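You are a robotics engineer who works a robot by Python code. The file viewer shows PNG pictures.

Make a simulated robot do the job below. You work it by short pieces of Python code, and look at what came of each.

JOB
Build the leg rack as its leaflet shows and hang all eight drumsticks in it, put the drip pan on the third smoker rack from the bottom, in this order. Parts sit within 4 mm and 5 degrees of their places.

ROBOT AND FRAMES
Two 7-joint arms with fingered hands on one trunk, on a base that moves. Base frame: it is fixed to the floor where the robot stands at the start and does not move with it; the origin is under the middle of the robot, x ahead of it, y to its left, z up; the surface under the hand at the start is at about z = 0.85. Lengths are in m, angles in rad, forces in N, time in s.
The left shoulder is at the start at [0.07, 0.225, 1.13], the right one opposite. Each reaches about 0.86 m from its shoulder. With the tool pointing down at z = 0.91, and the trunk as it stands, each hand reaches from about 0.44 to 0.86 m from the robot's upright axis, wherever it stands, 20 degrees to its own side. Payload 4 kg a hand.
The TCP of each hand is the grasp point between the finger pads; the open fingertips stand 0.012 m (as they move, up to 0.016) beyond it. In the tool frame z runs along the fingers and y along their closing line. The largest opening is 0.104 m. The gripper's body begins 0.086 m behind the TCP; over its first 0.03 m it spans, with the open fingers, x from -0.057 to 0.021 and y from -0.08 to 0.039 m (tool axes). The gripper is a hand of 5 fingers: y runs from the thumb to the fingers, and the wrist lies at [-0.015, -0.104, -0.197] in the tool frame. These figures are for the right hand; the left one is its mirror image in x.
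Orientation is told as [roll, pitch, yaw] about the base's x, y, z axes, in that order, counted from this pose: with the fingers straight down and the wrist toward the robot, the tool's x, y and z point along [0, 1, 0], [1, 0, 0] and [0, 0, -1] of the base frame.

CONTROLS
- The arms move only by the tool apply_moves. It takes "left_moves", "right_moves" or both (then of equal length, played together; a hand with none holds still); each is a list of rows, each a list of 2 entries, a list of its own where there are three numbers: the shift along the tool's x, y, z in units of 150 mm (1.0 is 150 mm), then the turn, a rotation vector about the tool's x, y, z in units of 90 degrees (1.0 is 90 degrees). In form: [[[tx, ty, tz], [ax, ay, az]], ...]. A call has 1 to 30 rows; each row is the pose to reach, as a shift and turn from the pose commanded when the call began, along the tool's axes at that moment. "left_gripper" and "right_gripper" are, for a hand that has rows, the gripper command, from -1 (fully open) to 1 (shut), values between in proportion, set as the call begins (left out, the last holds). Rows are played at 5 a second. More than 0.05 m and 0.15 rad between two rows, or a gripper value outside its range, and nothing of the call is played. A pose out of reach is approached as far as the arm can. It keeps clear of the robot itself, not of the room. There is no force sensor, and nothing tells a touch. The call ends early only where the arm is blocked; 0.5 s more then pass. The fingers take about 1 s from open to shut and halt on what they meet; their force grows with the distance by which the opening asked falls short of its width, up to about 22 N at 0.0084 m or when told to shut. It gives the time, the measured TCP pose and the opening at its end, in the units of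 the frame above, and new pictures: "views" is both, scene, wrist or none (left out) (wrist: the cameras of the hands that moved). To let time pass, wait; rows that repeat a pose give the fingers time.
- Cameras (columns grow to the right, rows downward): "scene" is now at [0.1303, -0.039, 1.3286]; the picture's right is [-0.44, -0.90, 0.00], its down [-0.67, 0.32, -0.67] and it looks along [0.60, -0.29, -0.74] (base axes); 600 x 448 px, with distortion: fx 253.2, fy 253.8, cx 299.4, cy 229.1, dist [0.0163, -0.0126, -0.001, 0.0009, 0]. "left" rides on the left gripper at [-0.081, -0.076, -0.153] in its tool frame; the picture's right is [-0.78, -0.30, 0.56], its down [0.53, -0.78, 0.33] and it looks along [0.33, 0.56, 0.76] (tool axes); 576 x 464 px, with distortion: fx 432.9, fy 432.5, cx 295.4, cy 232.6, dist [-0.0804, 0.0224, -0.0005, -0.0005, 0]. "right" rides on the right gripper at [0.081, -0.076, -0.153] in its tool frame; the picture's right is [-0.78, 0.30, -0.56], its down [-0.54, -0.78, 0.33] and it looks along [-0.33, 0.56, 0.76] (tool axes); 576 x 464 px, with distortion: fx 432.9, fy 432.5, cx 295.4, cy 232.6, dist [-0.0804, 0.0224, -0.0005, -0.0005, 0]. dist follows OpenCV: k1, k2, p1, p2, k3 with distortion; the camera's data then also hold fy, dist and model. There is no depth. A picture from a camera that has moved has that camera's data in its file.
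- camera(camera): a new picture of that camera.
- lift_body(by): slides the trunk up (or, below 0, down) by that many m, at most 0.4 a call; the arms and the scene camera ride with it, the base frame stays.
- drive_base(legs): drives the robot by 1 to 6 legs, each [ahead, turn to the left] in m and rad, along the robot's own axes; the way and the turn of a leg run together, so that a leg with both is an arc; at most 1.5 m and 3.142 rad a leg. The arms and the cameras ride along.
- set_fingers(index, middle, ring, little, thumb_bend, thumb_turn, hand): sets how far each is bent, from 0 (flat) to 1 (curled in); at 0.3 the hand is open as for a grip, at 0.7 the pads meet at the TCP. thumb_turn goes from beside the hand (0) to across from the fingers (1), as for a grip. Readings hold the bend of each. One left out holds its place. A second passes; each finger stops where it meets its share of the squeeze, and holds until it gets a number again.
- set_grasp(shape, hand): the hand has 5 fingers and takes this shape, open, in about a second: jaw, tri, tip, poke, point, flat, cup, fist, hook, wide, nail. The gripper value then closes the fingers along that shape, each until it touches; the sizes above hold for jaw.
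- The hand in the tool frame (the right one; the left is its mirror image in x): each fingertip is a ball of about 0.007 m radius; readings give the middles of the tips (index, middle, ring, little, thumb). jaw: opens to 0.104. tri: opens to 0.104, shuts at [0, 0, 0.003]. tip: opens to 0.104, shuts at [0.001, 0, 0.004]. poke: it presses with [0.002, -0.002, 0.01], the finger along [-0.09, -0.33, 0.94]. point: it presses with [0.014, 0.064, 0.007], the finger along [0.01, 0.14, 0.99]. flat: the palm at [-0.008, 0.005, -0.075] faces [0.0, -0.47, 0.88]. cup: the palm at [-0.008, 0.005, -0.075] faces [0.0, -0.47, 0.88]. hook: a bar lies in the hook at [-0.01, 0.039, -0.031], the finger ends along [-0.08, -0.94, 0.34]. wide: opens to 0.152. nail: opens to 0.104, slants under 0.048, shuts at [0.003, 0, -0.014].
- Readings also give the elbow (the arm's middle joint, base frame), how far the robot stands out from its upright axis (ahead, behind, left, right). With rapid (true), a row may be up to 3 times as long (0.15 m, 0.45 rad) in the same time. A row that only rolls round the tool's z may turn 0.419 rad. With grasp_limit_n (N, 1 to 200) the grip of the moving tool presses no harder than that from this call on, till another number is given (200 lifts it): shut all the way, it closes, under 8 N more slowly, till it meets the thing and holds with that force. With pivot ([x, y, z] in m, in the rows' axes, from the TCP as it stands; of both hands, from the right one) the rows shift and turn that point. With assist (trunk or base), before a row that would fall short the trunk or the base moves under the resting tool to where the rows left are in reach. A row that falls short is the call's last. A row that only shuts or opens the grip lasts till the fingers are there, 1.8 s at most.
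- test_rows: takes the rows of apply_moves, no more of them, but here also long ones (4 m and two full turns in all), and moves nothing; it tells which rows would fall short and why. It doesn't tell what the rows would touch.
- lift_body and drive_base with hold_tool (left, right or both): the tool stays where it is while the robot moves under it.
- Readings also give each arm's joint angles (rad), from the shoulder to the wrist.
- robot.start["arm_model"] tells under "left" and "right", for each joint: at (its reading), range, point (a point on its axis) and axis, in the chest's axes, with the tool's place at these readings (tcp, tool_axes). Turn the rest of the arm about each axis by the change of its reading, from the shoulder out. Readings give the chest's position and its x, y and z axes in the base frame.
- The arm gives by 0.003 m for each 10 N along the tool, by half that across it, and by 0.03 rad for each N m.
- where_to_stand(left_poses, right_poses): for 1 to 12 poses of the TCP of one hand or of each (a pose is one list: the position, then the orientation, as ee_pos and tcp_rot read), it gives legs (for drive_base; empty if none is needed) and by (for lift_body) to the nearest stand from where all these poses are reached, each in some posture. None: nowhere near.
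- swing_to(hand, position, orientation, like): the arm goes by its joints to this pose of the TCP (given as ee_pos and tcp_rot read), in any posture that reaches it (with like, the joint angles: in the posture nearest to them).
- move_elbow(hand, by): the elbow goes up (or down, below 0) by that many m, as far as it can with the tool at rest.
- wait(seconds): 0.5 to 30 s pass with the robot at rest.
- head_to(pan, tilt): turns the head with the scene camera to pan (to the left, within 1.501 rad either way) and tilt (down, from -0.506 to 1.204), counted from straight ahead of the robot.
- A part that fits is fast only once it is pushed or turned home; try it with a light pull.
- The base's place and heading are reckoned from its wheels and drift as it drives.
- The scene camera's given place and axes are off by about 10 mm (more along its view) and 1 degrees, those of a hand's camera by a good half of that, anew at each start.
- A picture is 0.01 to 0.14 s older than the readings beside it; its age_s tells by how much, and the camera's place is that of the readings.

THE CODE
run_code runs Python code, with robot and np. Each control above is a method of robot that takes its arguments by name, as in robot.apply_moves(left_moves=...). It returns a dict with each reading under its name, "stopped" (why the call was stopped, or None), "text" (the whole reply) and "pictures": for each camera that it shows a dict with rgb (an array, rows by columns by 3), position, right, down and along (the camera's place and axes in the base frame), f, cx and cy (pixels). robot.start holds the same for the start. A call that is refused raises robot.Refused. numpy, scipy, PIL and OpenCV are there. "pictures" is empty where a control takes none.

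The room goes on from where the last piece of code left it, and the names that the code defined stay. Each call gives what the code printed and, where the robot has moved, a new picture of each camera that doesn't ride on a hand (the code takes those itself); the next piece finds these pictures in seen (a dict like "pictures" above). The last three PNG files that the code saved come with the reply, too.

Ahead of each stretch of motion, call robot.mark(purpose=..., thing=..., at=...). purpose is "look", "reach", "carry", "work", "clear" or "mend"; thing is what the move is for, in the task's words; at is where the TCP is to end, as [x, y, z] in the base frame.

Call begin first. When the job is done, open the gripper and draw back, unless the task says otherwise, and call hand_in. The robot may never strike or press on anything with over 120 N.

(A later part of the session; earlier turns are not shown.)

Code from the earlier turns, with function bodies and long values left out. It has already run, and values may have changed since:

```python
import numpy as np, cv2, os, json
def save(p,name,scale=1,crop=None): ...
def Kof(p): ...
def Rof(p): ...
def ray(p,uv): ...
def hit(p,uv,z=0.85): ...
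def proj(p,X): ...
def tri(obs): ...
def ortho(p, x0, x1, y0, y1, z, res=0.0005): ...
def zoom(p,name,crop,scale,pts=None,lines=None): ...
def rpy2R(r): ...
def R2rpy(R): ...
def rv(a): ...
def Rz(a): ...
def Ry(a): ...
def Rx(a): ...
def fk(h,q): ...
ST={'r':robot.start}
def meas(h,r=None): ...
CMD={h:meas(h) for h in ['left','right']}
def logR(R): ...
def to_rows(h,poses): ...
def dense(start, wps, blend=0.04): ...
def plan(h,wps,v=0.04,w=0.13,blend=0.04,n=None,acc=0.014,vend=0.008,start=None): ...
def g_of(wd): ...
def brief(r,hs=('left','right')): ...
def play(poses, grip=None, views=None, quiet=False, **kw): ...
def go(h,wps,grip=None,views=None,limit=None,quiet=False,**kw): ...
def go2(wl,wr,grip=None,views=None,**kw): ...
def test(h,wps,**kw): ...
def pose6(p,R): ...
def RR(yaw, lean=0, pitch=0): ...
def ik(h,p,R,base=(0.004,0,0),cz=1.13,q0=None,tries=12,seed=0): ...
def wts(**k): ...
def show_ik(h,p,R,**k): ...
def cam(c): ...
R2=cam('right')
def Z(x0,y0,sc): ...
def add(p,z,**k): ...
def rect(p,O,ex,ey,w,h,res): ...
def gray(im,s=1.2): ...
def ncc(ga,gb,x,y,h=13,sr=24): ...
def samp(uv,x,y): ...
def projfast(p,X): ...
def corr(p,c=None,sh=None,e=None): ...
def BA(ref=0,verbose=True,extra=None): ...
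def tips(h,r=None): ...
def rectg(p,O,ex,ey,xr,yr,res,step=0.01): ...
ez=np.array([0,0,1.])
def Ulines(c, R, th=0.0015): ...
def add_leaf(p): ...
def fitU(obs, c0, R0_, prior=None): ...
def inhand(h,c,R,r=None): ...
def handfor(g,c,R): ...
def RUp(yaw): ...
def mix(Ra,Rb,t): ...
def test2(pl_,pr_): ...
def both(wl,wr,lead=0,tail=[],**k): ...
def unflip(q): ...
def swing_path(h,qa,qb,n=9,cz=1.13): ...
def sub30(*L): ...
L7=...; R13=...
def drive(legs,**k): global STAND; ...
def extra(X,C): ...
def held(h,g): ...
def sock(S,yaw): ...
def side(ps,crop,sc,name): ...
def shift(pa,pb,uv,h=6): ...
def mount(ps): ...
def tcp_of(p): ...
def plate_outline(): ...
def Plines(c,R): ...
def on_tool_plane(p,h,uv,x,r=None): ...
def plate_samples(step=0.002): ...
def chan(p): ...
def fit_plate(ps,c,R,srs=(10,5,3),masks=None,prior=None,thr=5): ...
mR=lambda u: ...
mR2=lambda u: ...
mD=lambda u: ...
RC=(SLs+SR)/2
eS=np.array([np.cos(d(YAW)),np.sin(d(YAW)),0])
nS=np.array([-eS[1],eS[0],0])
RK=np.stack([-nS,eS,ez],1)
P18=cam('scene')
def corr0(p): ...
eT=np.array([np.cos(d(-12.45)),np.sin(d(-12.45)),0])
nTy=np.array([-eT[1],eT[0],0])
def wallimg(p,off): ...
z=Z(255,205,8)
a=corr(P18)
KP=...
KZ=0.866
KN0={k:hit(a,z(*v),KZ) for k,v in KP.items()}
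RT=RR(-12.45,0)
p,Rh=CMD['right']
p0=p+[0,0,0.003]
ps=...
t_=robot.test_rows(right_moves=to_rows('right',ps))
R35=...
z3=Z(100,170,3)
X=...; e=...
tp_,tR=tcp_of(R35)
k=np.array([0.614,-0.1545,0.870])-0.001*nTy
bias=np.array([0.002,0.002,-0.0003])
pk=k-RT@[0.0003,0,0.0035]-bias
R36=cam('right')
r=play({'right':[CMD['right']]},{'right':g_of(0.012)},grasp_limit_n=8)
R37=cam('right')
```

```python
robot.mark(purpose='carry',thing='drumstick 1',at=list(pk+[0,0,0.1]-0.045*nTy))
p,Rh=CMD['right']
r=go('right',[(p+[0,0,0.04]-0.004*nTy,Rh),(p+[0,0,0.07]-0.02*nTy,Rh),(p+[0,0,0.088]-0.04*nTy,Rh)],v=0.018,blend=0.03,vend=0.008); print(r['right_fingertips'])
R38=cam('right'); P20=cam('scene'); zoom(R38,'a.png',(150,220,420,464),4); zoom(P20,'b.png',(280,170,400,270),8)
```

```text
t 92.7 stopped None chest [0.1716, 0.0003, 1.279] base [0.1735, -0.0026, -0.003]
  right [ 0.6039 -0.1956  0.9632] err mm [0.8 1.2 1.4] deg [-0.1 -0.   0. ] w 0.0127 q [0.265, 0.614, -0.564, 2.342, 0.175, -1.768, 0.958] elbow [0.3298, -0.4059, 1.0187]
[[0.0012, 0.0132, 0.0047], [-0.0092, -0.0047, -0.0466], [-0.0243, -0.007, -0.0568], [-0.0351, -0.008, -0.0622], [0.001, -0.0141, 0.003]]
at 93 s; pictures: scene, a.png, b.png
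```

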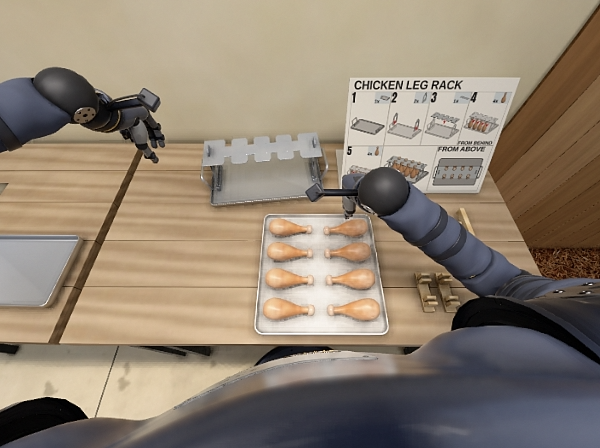

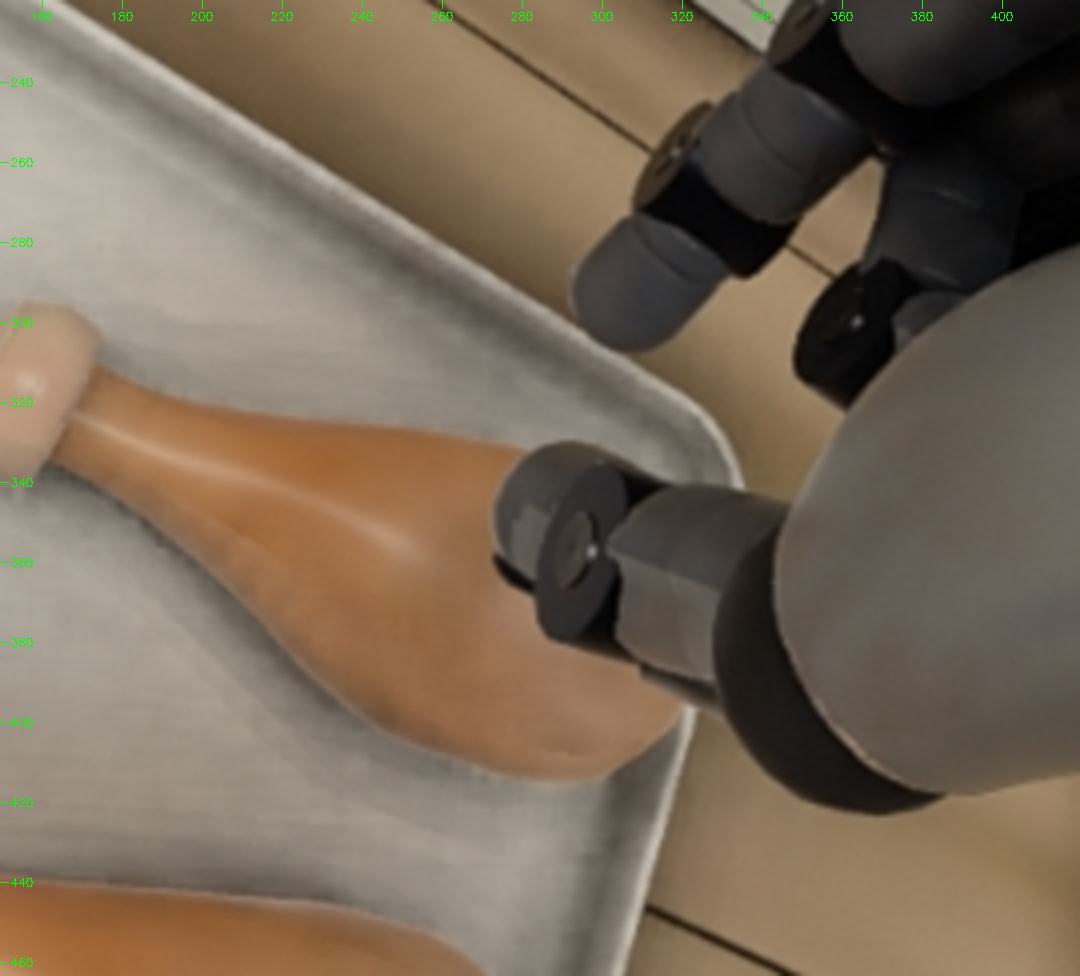

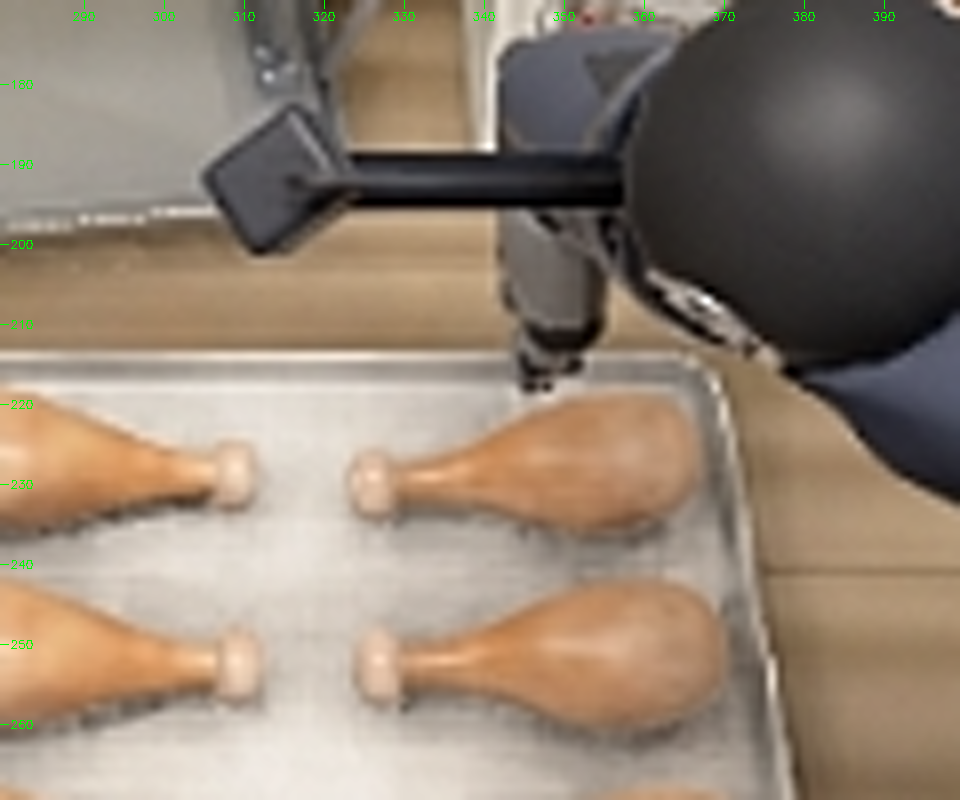

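```python
def mask_of(p):
    im=cv2.GaussianBlur(p['rgb'].astype(np.float32),(0,0),0.6); return (im[...,0]-im[...,2])/(im.sum(2)+1)
ims=[]
for p,k_ in [(R2,'L1'),(R2,'R1'),(R2,'R2'),(L7,'L1'),(L7,'R1'),(L7,'L2'),(R35,'L1'),(R38,'L1')]:
    u=proj(corr0(p),KN0[k_])[0]; print(k_,u)
    im=cv2.getRectSubPix(p['rgb'],(80,80) if p in (R35,) or p is R38 else (50,50),(float(round(u[0]))+0.5,float(round(u[1]))+0.5)) if False else None
zoom(R2,'a.png',(20,130,150,240),9,pts=None); zoom(L7,'b.png',(460,285,576,410),9); zoom(R38,'c.png',(30,230,200,380),7)
```

```text
L1 [ 88.0027 156.844 ]
R1 [122.362  165.9632]
R2 [ 85.7008 214.344 ]
L1 [498.0116 313.7145]
R1 [539.3461 311.7653]
L2 [524.5118 385.659 ]
L1 [191.0239 287.7367]
L1 [ 82.9422 265.7681]
at 93 s; pictures: a.png, b.png, c.png
```

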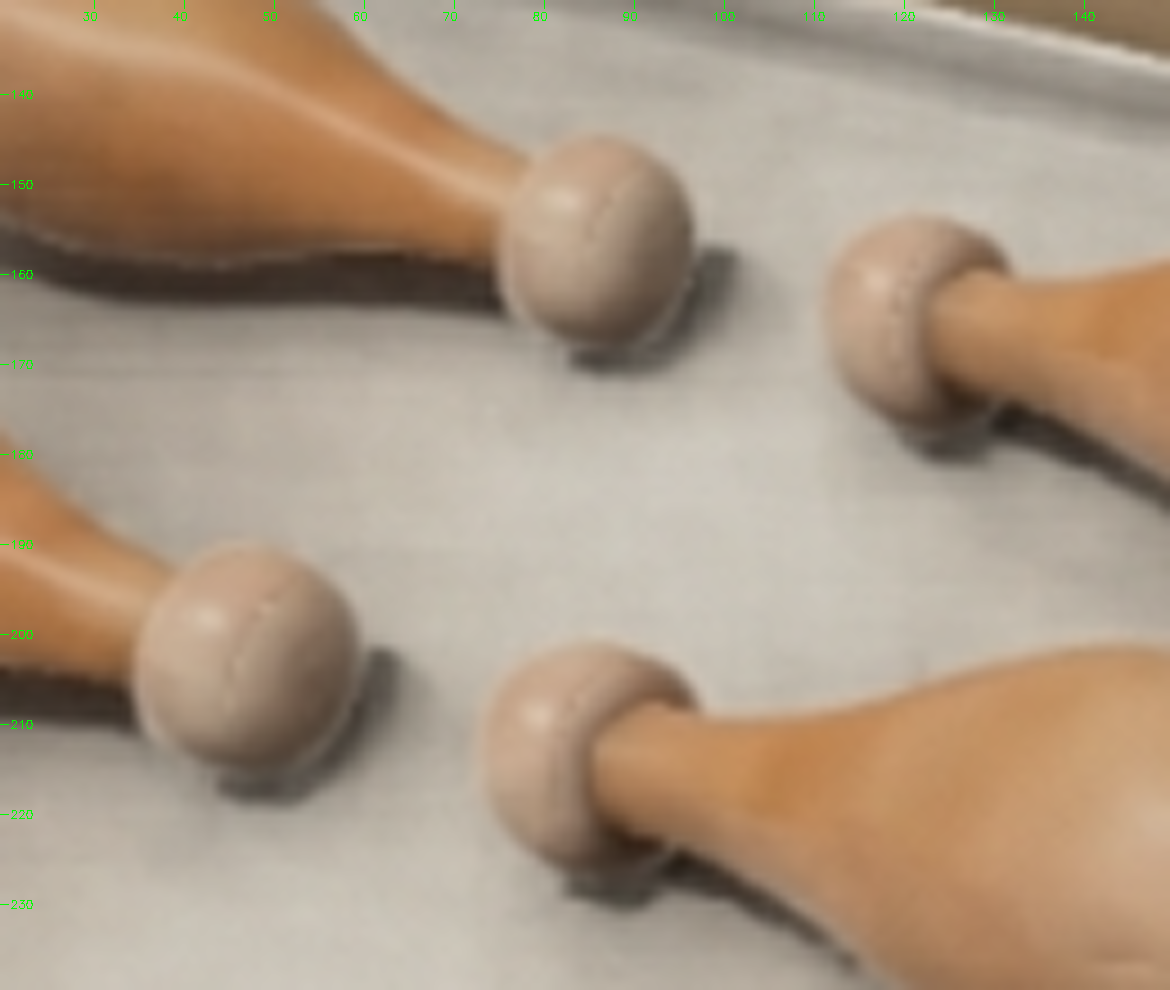

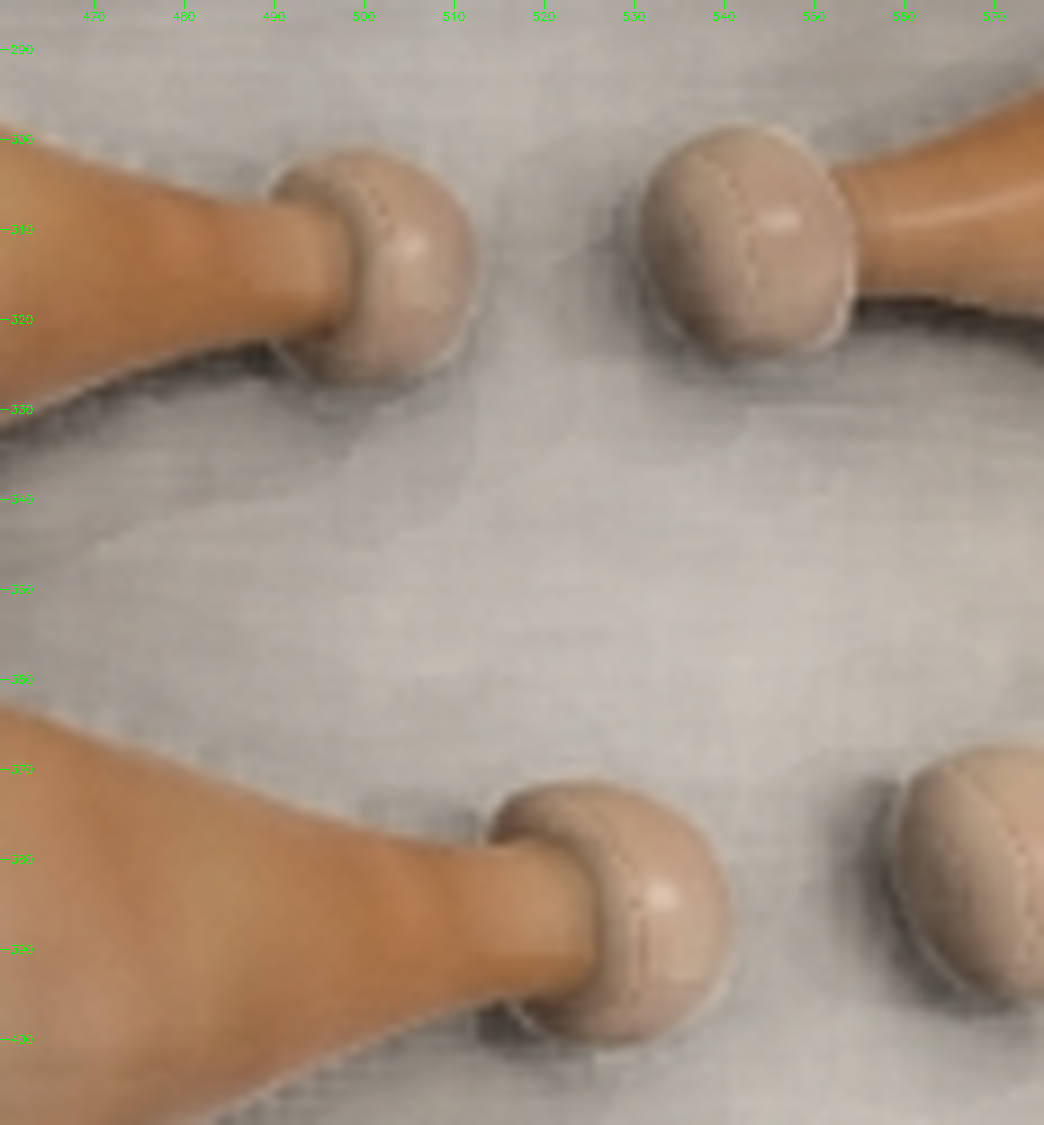

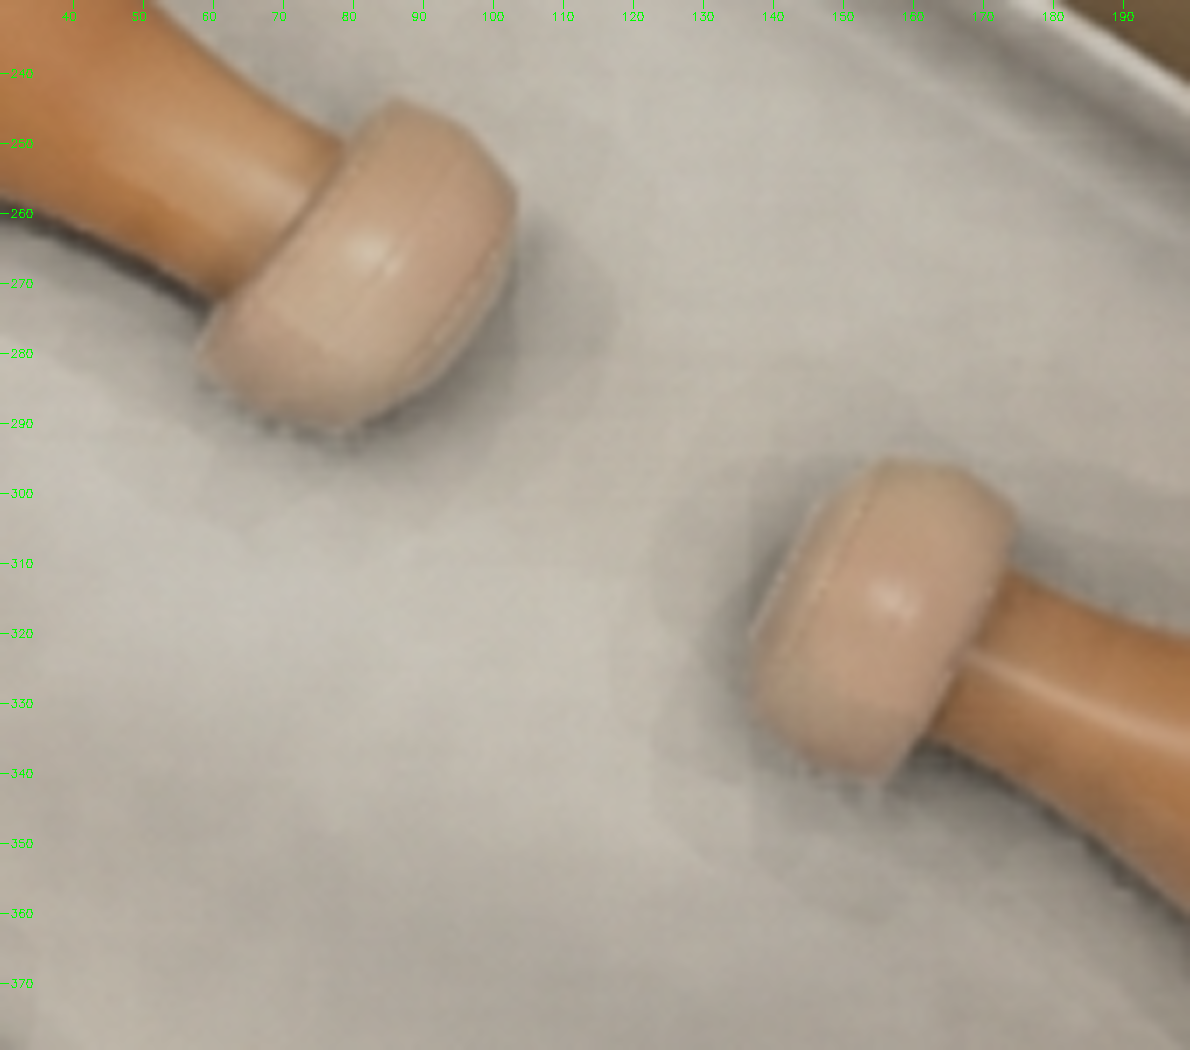

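```python
import inspect
P21=cam('scene'); R39=cam('right'); L14=cam('left')
save(P21,'a.png',2); save(R39,'b.png',2); save(L14,'c.png',2)
print(ST['r']['text'])
```

```text
time_s: 92.7
left_ee_pos: [0.8027, 0.2184, 1.0508]
left_tcp_rot: [0.0, -0.006, -0.094]
left_gripper_width: 0.033
left_shape: tri
left_bend: [0.56, 0.57, 0.95, 0.96, 0.57, 1.0]
left_fingertips: [[-0.0076, 0.0247, 0.0037], [0.0096, 0.0245, 0.0037], [0.0246, -0.0066, -0.0558], [0.0358, -0.0077, -0.0622], [0.0008, -0.025, 0.0036]]
left_joint angles: [1.658, 0.836, -1.791, 1.679, 1.089, -0.965, 0.946]
left_elbow: [0.4781, 0.454, 1.2955]
right_ee_pos: [0.6039, -0.1956, 0.9632]
right_tcp_rot: [-0.002, -0.001, -0.217]
right_gripper_width: 0.0127
right_shape: tip
right_bend: [0.65, 0.93, 0.95, 0.96, 0.66, 1.0]
right_fingertips: [[0.0012, 0.0132, 0.0047], [-0.0092, -0.0047, -0.0466], [-0.0243, -0.007, -0.0568], [-0.0351, -0.008, -0.0622], [0.001, -0.0141, 0.003]]
right_joint angles: [0.265, 0.614, -0.564, 2.342, 0.175, -1.768, 0.958]
right_elbow: [0.3298, -0.4059, 1.0187]
right joints allow a turn about the tool's z of: [0.349, -4.538]
trunk travel left (down, up): [-0.776, 0.164]
robot x, y, heading: [0.1735, -0.0026, -0.003]
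stands out: [0.692, 0.27, 0.53, 0.484]
chest position: [0.1716, 0.0003, 1.279]
chest axes: [[1.0, -0.0011, 0.0], [0.0011, 1.0, 0.0001], [0.0, -0.0001, 1.0]]
head pan, tilt: [-0.201, 1.049]
at 93 s; pictures: a.png, b.png, c.png
```

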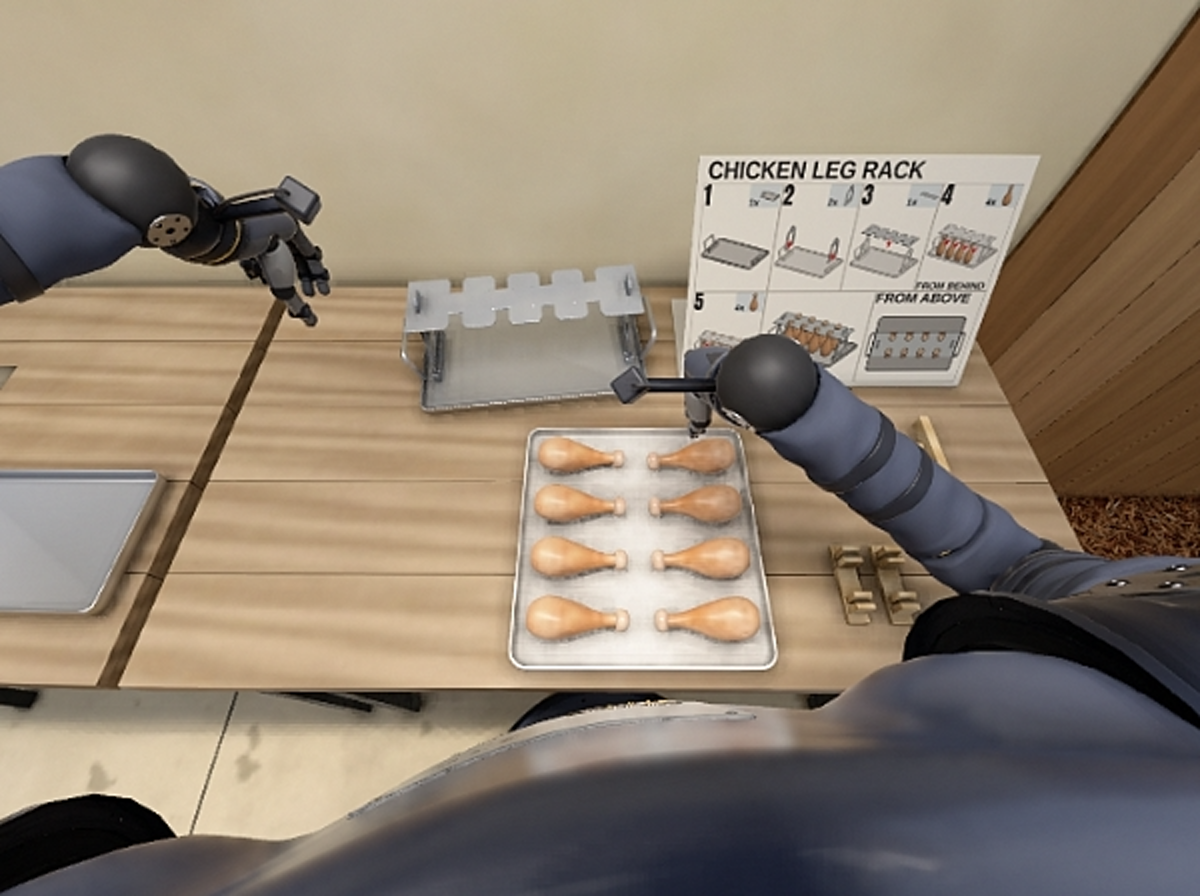

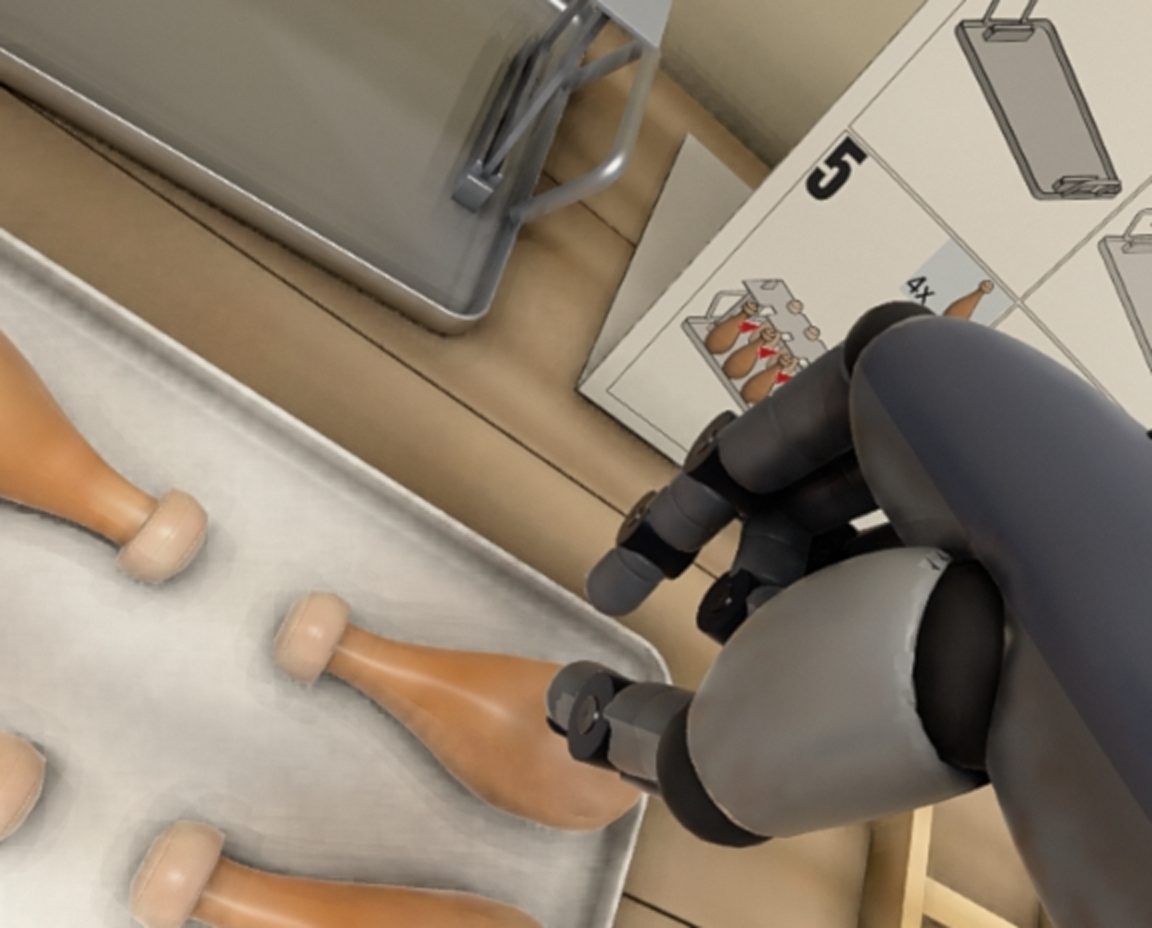

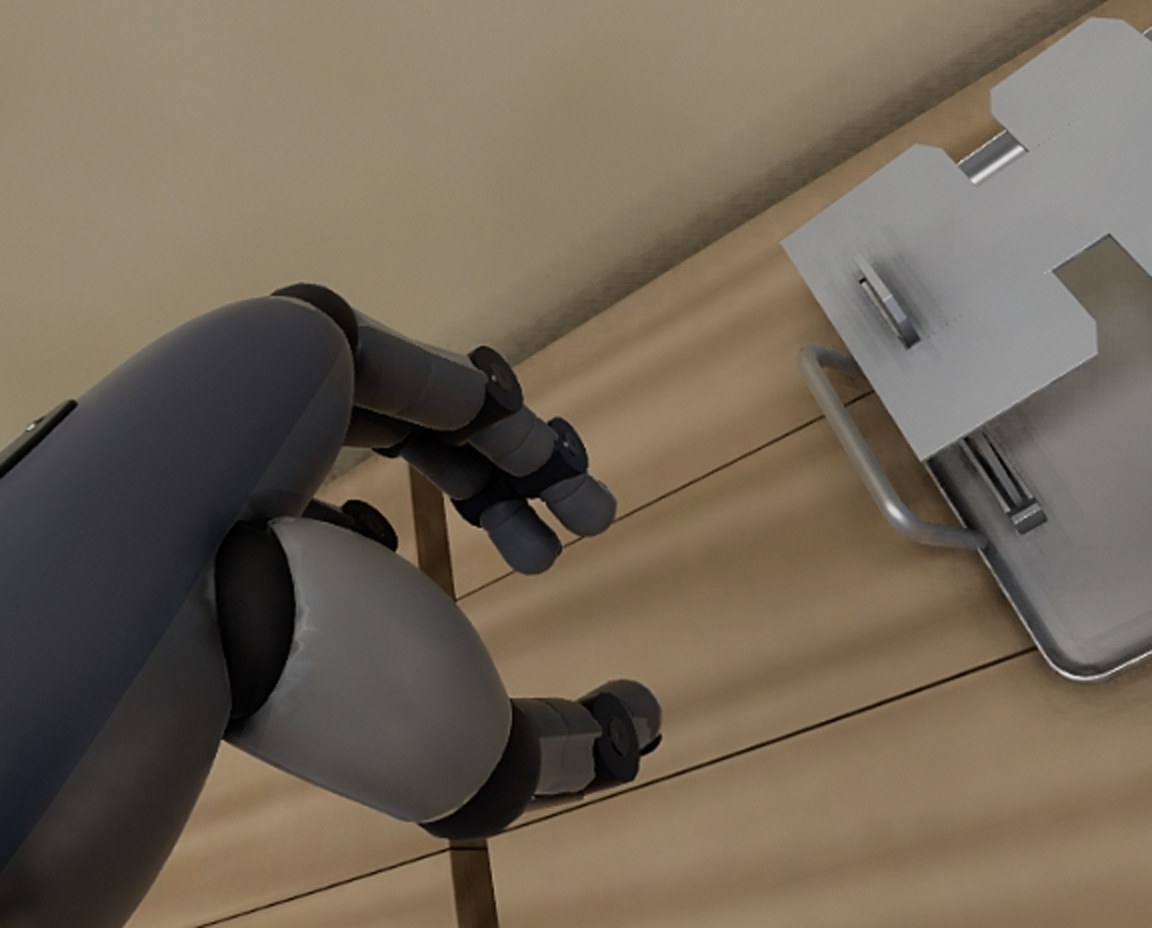

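```python
zR2=Z(20,130,9); zL7=Z(460,285,9); z38=Z(30,230,7); z35=Z(100,170,3)
o=[(corr0(R2),zR2(597,240)),(corr0(L7),zL7(372,266)),(corr0(R38),z38(358,263)),(corr0(R35),z35(267,367))]
print('L1',tri(o))
print('L1 st0',tri(o[:2]))
print('L1 st1',tri(o[2:]))
print('R1',tri([(corr0(R2),zR2(918,322)),(corr0(L7),zL7(749,240))]))
print('L2',tri([(corr0(R2),zR2(246,655)),(corr0(L7),zL7(608,913))]))
for z in (0.864,0.866,0.868): print(z,hit(corr0(R38),z38(358,263),z),hit(corr0(R38),z38(885,620),z))
for n in ['R35','R36','R37','R38']:
    p=globals()[n]; print(n,p['position'],tcp_of(p)[0] if isinstance(tcp_of(p),tuple) else tcp_of(p))
side([R35,R36,R37],(130,150,450,464),2,'a.png')
```

```text
L1 (array([ 0.6246, -0.1102,  0.8694]), [array([-0.4,  0. ]), array([-0.6,  0.5]), array([0.2, 0.8]), array([ 2.3, -1.2])])
L1 st0 (array([ 0.6246, -0.1108,  0.8696]), [array([ 0.1, -0.2]), array([-0. ,  0.2])])
L1 st1 (array([ 0.6252, -0.1101,  0.8668]), [array([-0.3,  1. ]), array([ 0.3, -1.2])])
R1 (array([ 0.6146, -0.1566,  0.8693]), [array([ 0.1, -0.3]), array([-0. ,  0.4])])
L2 (array([ 0.5546, -0.095 ,  0.8697]), [array([-0.,  0.]), array([ 0., -0.])])
0.864 [ 0.6266 -0.1102  0.864 ] [ 0.6117 -0.1577  0.864 ]
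0.866 [ 0.626  -0.1101  0.866 ] [ 0.6112 -0.1572  0.866 ]
0.868 [ 0.6254 -0.11    0.868 ] [ 0.6107 -0.1567  0.868 ]
R35 [ 0.5607 -0.0561  1.053 ] [ 0.6188 -0.152   0.8998]
R36 [ 0.5559 -0.0608  1.0253] [ 0.6138 -0.1568  0.8721]
R37 [ 0.5557 -0.0607  1.0255] [ 0.6135 -0.1566  0.8722]
R38 [ 0.5468 -0.099   1.1145] [ 0.6049 -0.1948  0.9612]
at 93 s; pictures: a.png
```

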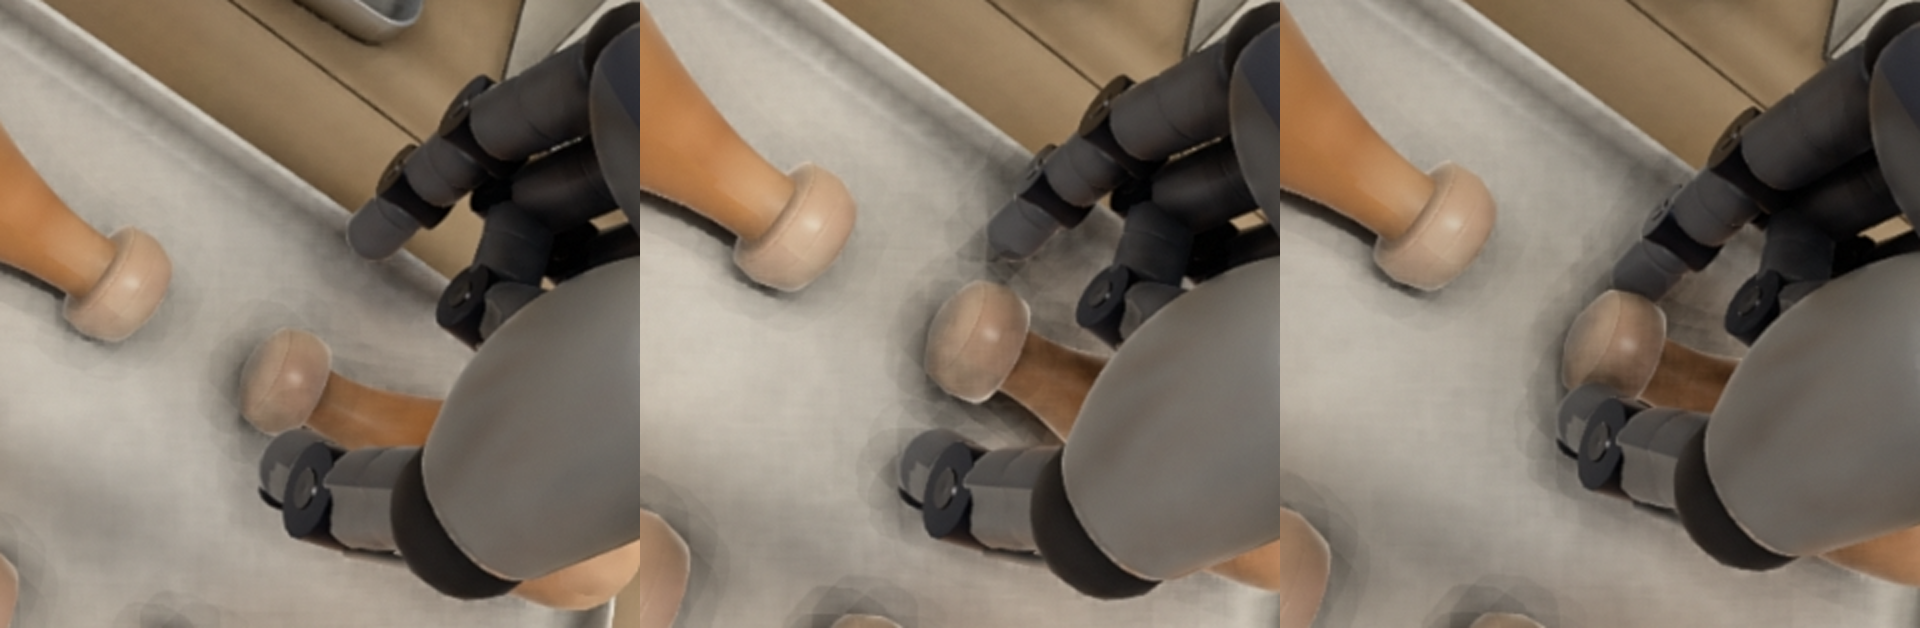

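```python
for n in ['R36','R37']:
    p=globals()[n]; r=p['r']; print(n,r['right_fingertips'],r['right_gripper_width'],r['right_bend'],r['right_ee_pos'])
def tipsp(p,h='right'):
    t,R=tcp_of(p); return t+np.array(p['r'][h+'_fingertips'])@R.T
def circ3(p,c,r,n=40):
    o=np.array(p['position']); a=(c-o)/np.linalg.norm(c-o); u=np.cross(a,ez); u/=np.linalg.norm(u); v=np.cross(a,u)
    return np.array([c+r*(np.cos(t)*u+np.sin(t)*v) for t in np.linspace(0,2*np.pi,n)])
for n,f in (('R36','a.png'),('R37','b.png')):
    p=globals()[n]; q=corr0(p); T=tipsp(p); print(T[[0,4]])
    zoom(q,f,(230,240,380,420),6,pts=T[[0,4]],lines=[circ3(q,T[0],0.007),circ3(q,T[4],0.008)])
zoom(corr0(R39),'c.png',(260,190,480,400),5,pts=tipsp(R39)[[0,4]],lines=[circ3(corr0(R39),tipsp(R39)[0],0.007),circ3(corr0(R39),tipsp(R39)[4],0.008)])
```

```text
R36 [[-0.0003, 0.0291, 0.0049], [-0.0075, -0.0047, -0.0468], [-0.0248, -0.0075, -0.055], [-0.0357, -0.0086, -0.0626], [0.0001, -0.0286, 0.0034]] 0.0388 [0.53, 0.93, 0.95, 0.96, 0.55, 1.0] [0.6131, -0.1581, 0.8737]
R37 [[0.0004, 0.0162, 0.0041], [-0.0073, -0.0024, -0.0527], [-0.0251, -0.0071, -0.0599], [-0.0355, -0.0088, -0.0662], [0.0002, -0.0187, 0.0029]] 0.0182 [0.62, 0.96, 0.98, 1.0, 0.62, 1.0] [0.6128, -0.158, 0.874]
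[[ 0.6421 -0.1633  0.8672]
 [ 0.5859 -0.1505  0.8686]]
[[ 0.6295 -0.1598  0.8682]
 [ 0.5953 -0.1524  0.8693]]
at 93 s; pictures: a.png, b.png, c.png
```

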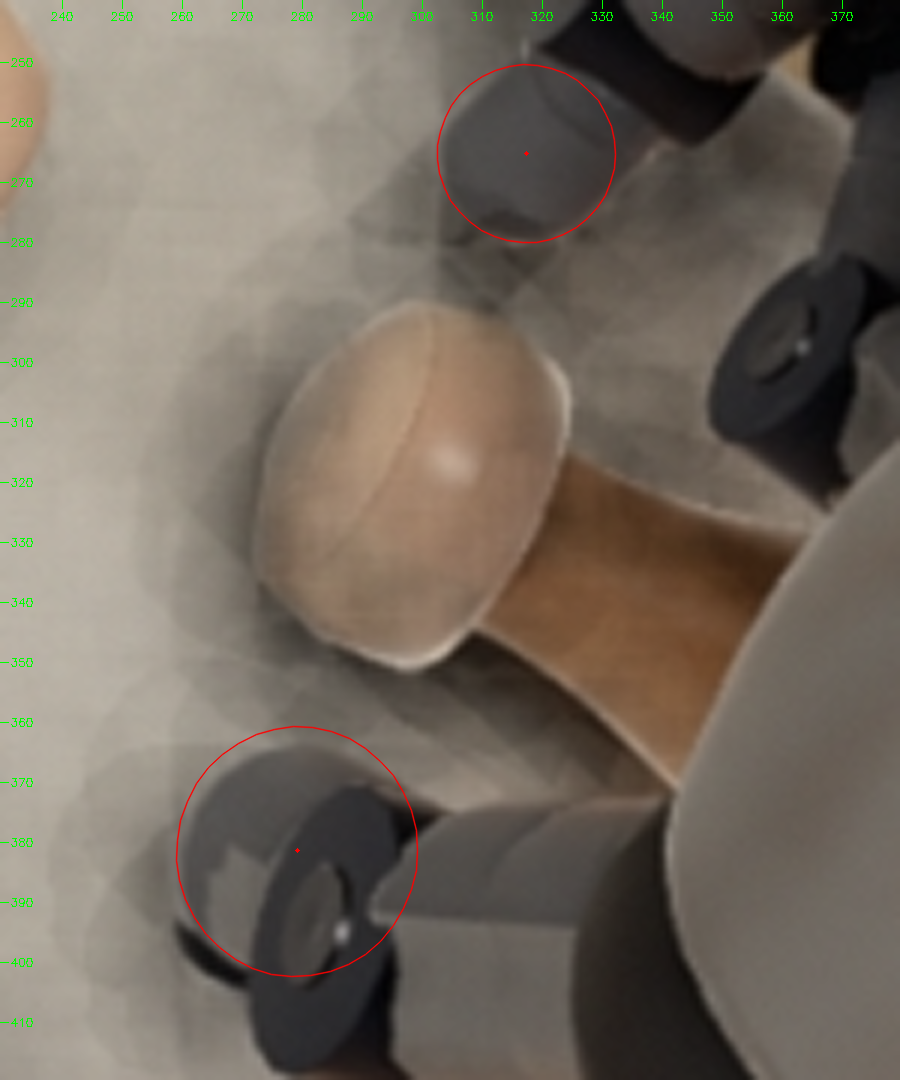

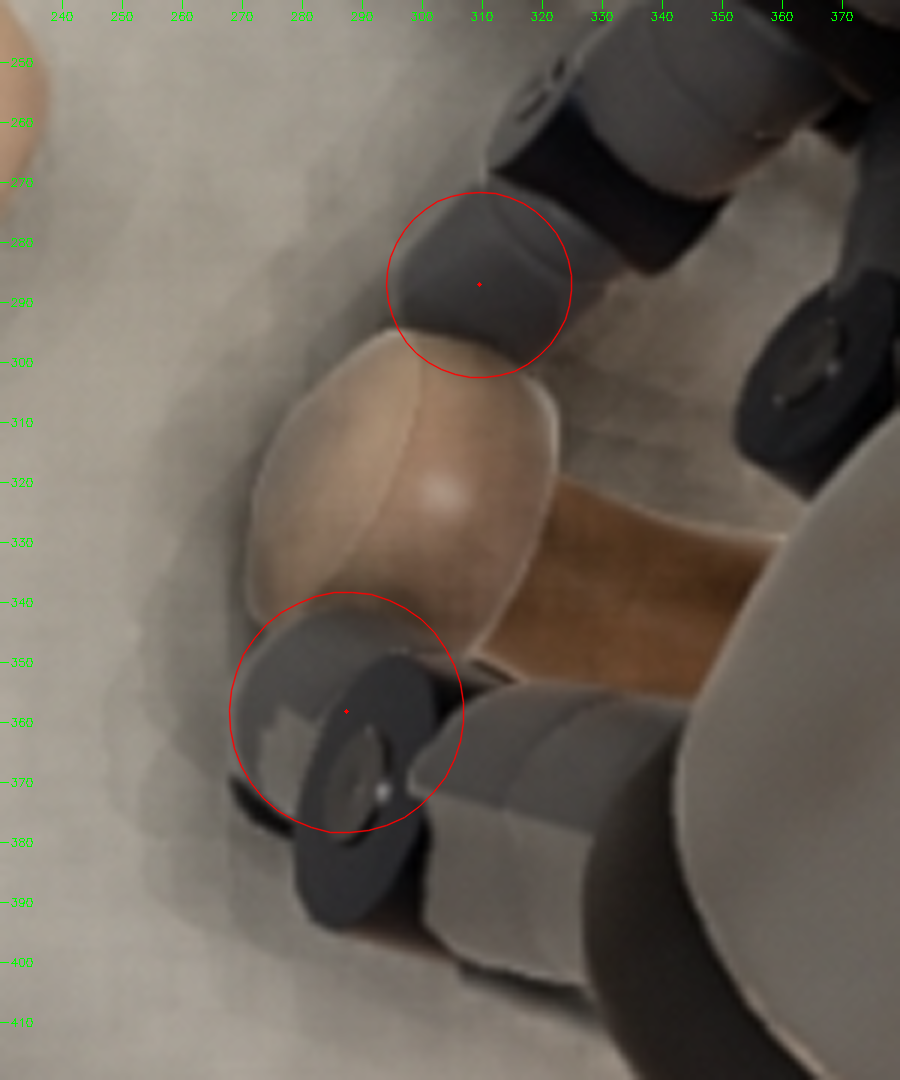

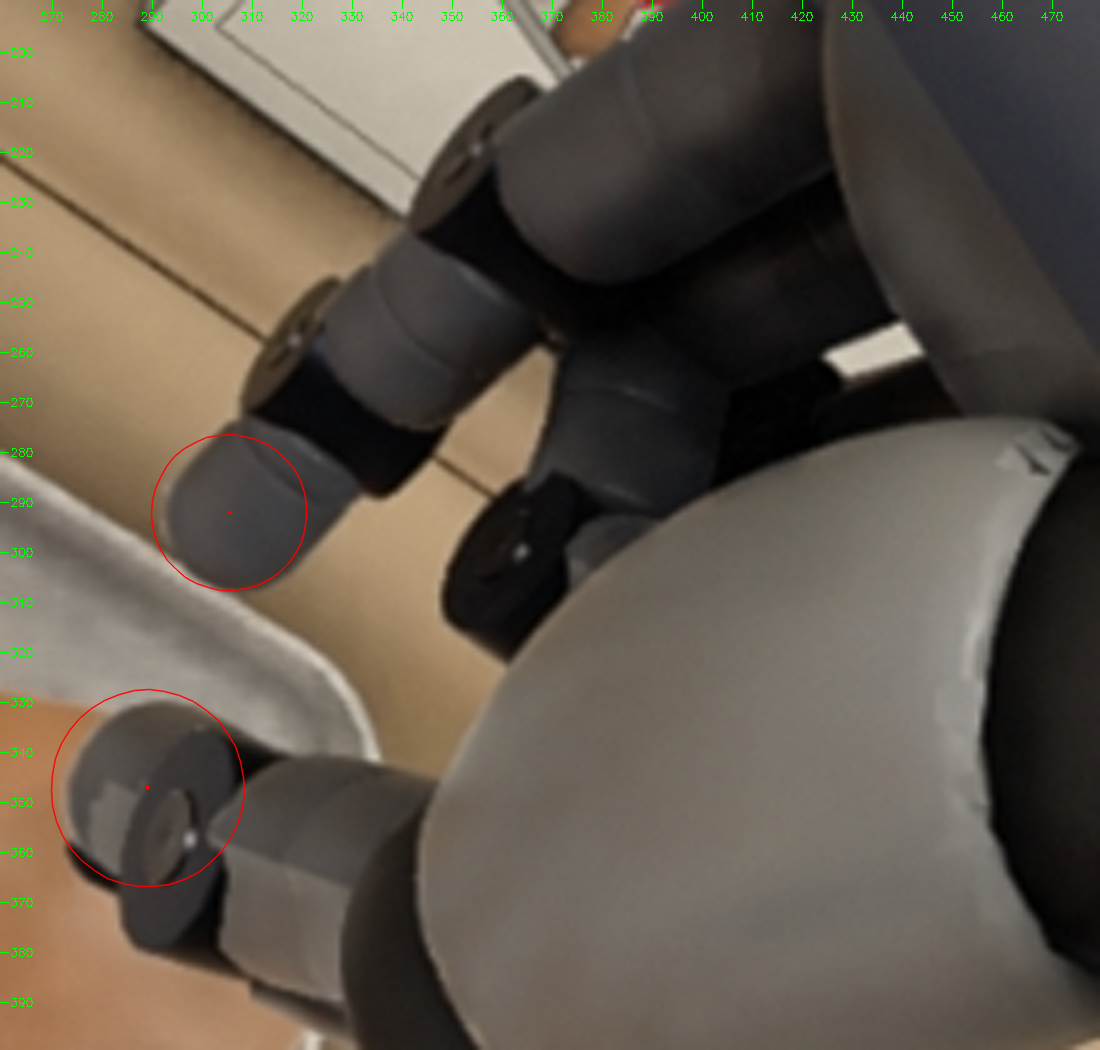

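```python
def slot(s,w,z): return np.array([RC[0],RC[1],0])-nS*s+eS*w+ez*z
print(RC,eS,nS,eT,nTy)
for nm,p in [('L1',[0.6246,-0.1108,0.868]),('L2',[0.5546,-0.095,0.868])]:
    test('left',[(np.array([p[0],p[1],1.0]),RR(-12.45,0)),(np.array(p),RR(-12.45,0))])
for s in (-0.096,-0.032,0.032):
    test('left',[(slot(s,0.082,1.105),RR(-5,0)),(slot(s,0.07,0.98),RR(-5,0)),(slot(s,0.0277,0.978),RR(-5,0))])
for s in (0.096,0.032,-0.032):
    test('right',[(np.array([0.62,-0.16,1.105]),RR(-5,0)),(slot(s,0.082,1.105),RR(10,0)),(slot(s,0.07,0.98),RR(10,0)),(slot(s,0.0277,0.978),RR(10,0))])
```

```text
[ 0.8592 -0.0268  0.8774] [ 0.9956 -0.0941  0.    ] [0.0941 0.9956 0.    ] [ 0.9765 -0.2156  0.    ] [0.2156 0.9765 0.    ]
left 15 rows: every row is in reach
left fingertips at the last pose, as now bent (base frame): [[0.648, -0.121, 0.865], [0.652, -0.105, 0.865], [0.625, -0.083, 0.925], [0.626, -0.072, 0.931], [0.602, -0.103, 0.866]]
left 16 rows: every row is in reach
left fingertips at the last pose, as now bent (base frame): [[0.578, -0.106, 0.865], [0.582, -0.089, 0.865], [0.555, -0.067, 0.925], [0.556, -0.056, 0.931], [0.532, -0.087, 0.866]]
left 12 rows: every row is in reach
left fingertips at the last pose, as now bent (base frame): [[0.92, 0.059, 0.976], [0.922, 0.076, 0.976], [0.892, 0.094, 1.036], [0.892, 0.106, 1.042], [0.872, 0.071, 0.977]]
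left 13 rows: every row is in reach
left fingertips at the last pose, as now bent (base frame): [[0.914, -0.005, 0.976], [0.916, 0.012, 0.976], [0.886, 0.031, 1.036], [0.886, 0.042, 1.042], [0.866, 0.007, 0.977]]
left 15 rows: left hand would fall short: row 9, 10, 11, 12 (row 9: the arm is stretched; short by 0.005 m and 0.0 rad; another posture of the arm reaches the last pose; with assist the robot looks for a place from which the rows are in reach)
left fingertips at the last pose, as now bent (base frame): [[0.908, -0.069, 0.976], [0.91, -0.052, 0.976], [0.88, -0.033, 1.036], [0.88, -0.022, 1.042], [0.86, -0.056, 0.977]]
right 18 rows: every row is in reach
right fingertips at the last pose, as now bent (base frame): [[0.892, -0.121, 0.974], [0.877, -0.134, 1.025], [0.877, -0.15, 1.034], [0.878, -0.161, 1.04], [0.866, -0.127, 0.975]]
right 19 rows: every row is in reach
right fingertips at the last pose, as now bent (base frame): [[0.898, -0.057, 0.974], [0.883, -0.07, 1.025], [0.883, -0.086, 1.034], [0.884, -0.097, 1.04], [0.872, -0.063, 0.975]]
right 19 rows: every row is in reach
right fingertips at the last pose, as now bent (base frame): [[0.904, 0.007, 0.975], [0.889, -0.006, 1.026], [0.889, -0.023, 1.035], [0.89, -0.034, 1.04], [0.878, 0.001, 0.976]]
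at 93 s; pictures: scene
```

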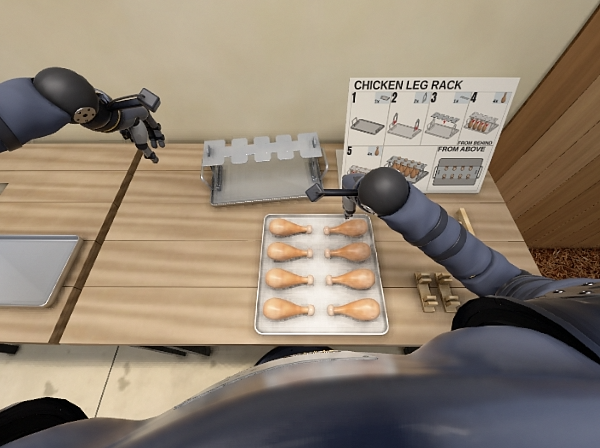

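```python
K=hit(corr0(R38),z38(885,620),0.869); print(K)
OFF={'right':np.array([0.0014,0.0017,-0.0008]),'left':np.zeros(3)}
G=K+0.001*nTy-0.001*eT; G[2]=0.868; Gc=G-OFF['right']
robot.mark(purpose='reach',thing='drumstick',at=[float(x) for x in G])
r=robot.set_grasp(shape='tri',hand='right'); ST['r']=r
wps=[(Gc+[0,0,0.045],RT),(Gc,RT)]
go('right',wps,grip=g_of(0.036),limit=5,v=0.022,blend=0.03)
R40=cam('right'); print(tcp_of(R40)[0],G,R40['r']['right_fingertips'])
T=tipsp(R40); q=corr0(R40); print(T)
zoom(q,'a.png',(200,210,420,430),5,pts=np.vstack([T[[0,1,4]],K]),lines=[circ3(q,T[i],0.007) for i in (0,1,4)]+[circ3(q,K,0.0125)])
```

```text
[ 0.6105 -0.1564  0.869 ]
t 95.4 stopped None chest [0.172, 0.0002, 1.2809] base [0.1735, -0.0026, -0.003]
  right [ 0.6096 -0.1546  0.8706] err mm [1.3 2.3 1.8] deg [-0.2 -0.   0. ] w 0.0362 q [0.187, 0.524, -0.737, 2.126, -0.042, -1.552, 1.045] elbow [0.3115, -0.3806, 1.0021]
[ 0.6081 -0.153   0.8686] [ 0.6097 -0.1552  0.868 ] [[0.0091, 0.0243, 0.0039], [-0.0084, 0.024, 0.0036], [-0.0252, -0.0069, -0.0564], [-0.0351, -0.008, -0.0622], [0.0007, -0.0253, 0.0033]]
[[ 0.6338 -0.1494  0.8647]
 [ 0.6297 -0.1664  0.8651]
 [ 0.5959 -0.176   0.9251]
 [ 0.5928 -0.1854  0.9309]
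 [ 0.5835 -0.147   0.8653]]
at 95 s; pictures: scene, a.png
```

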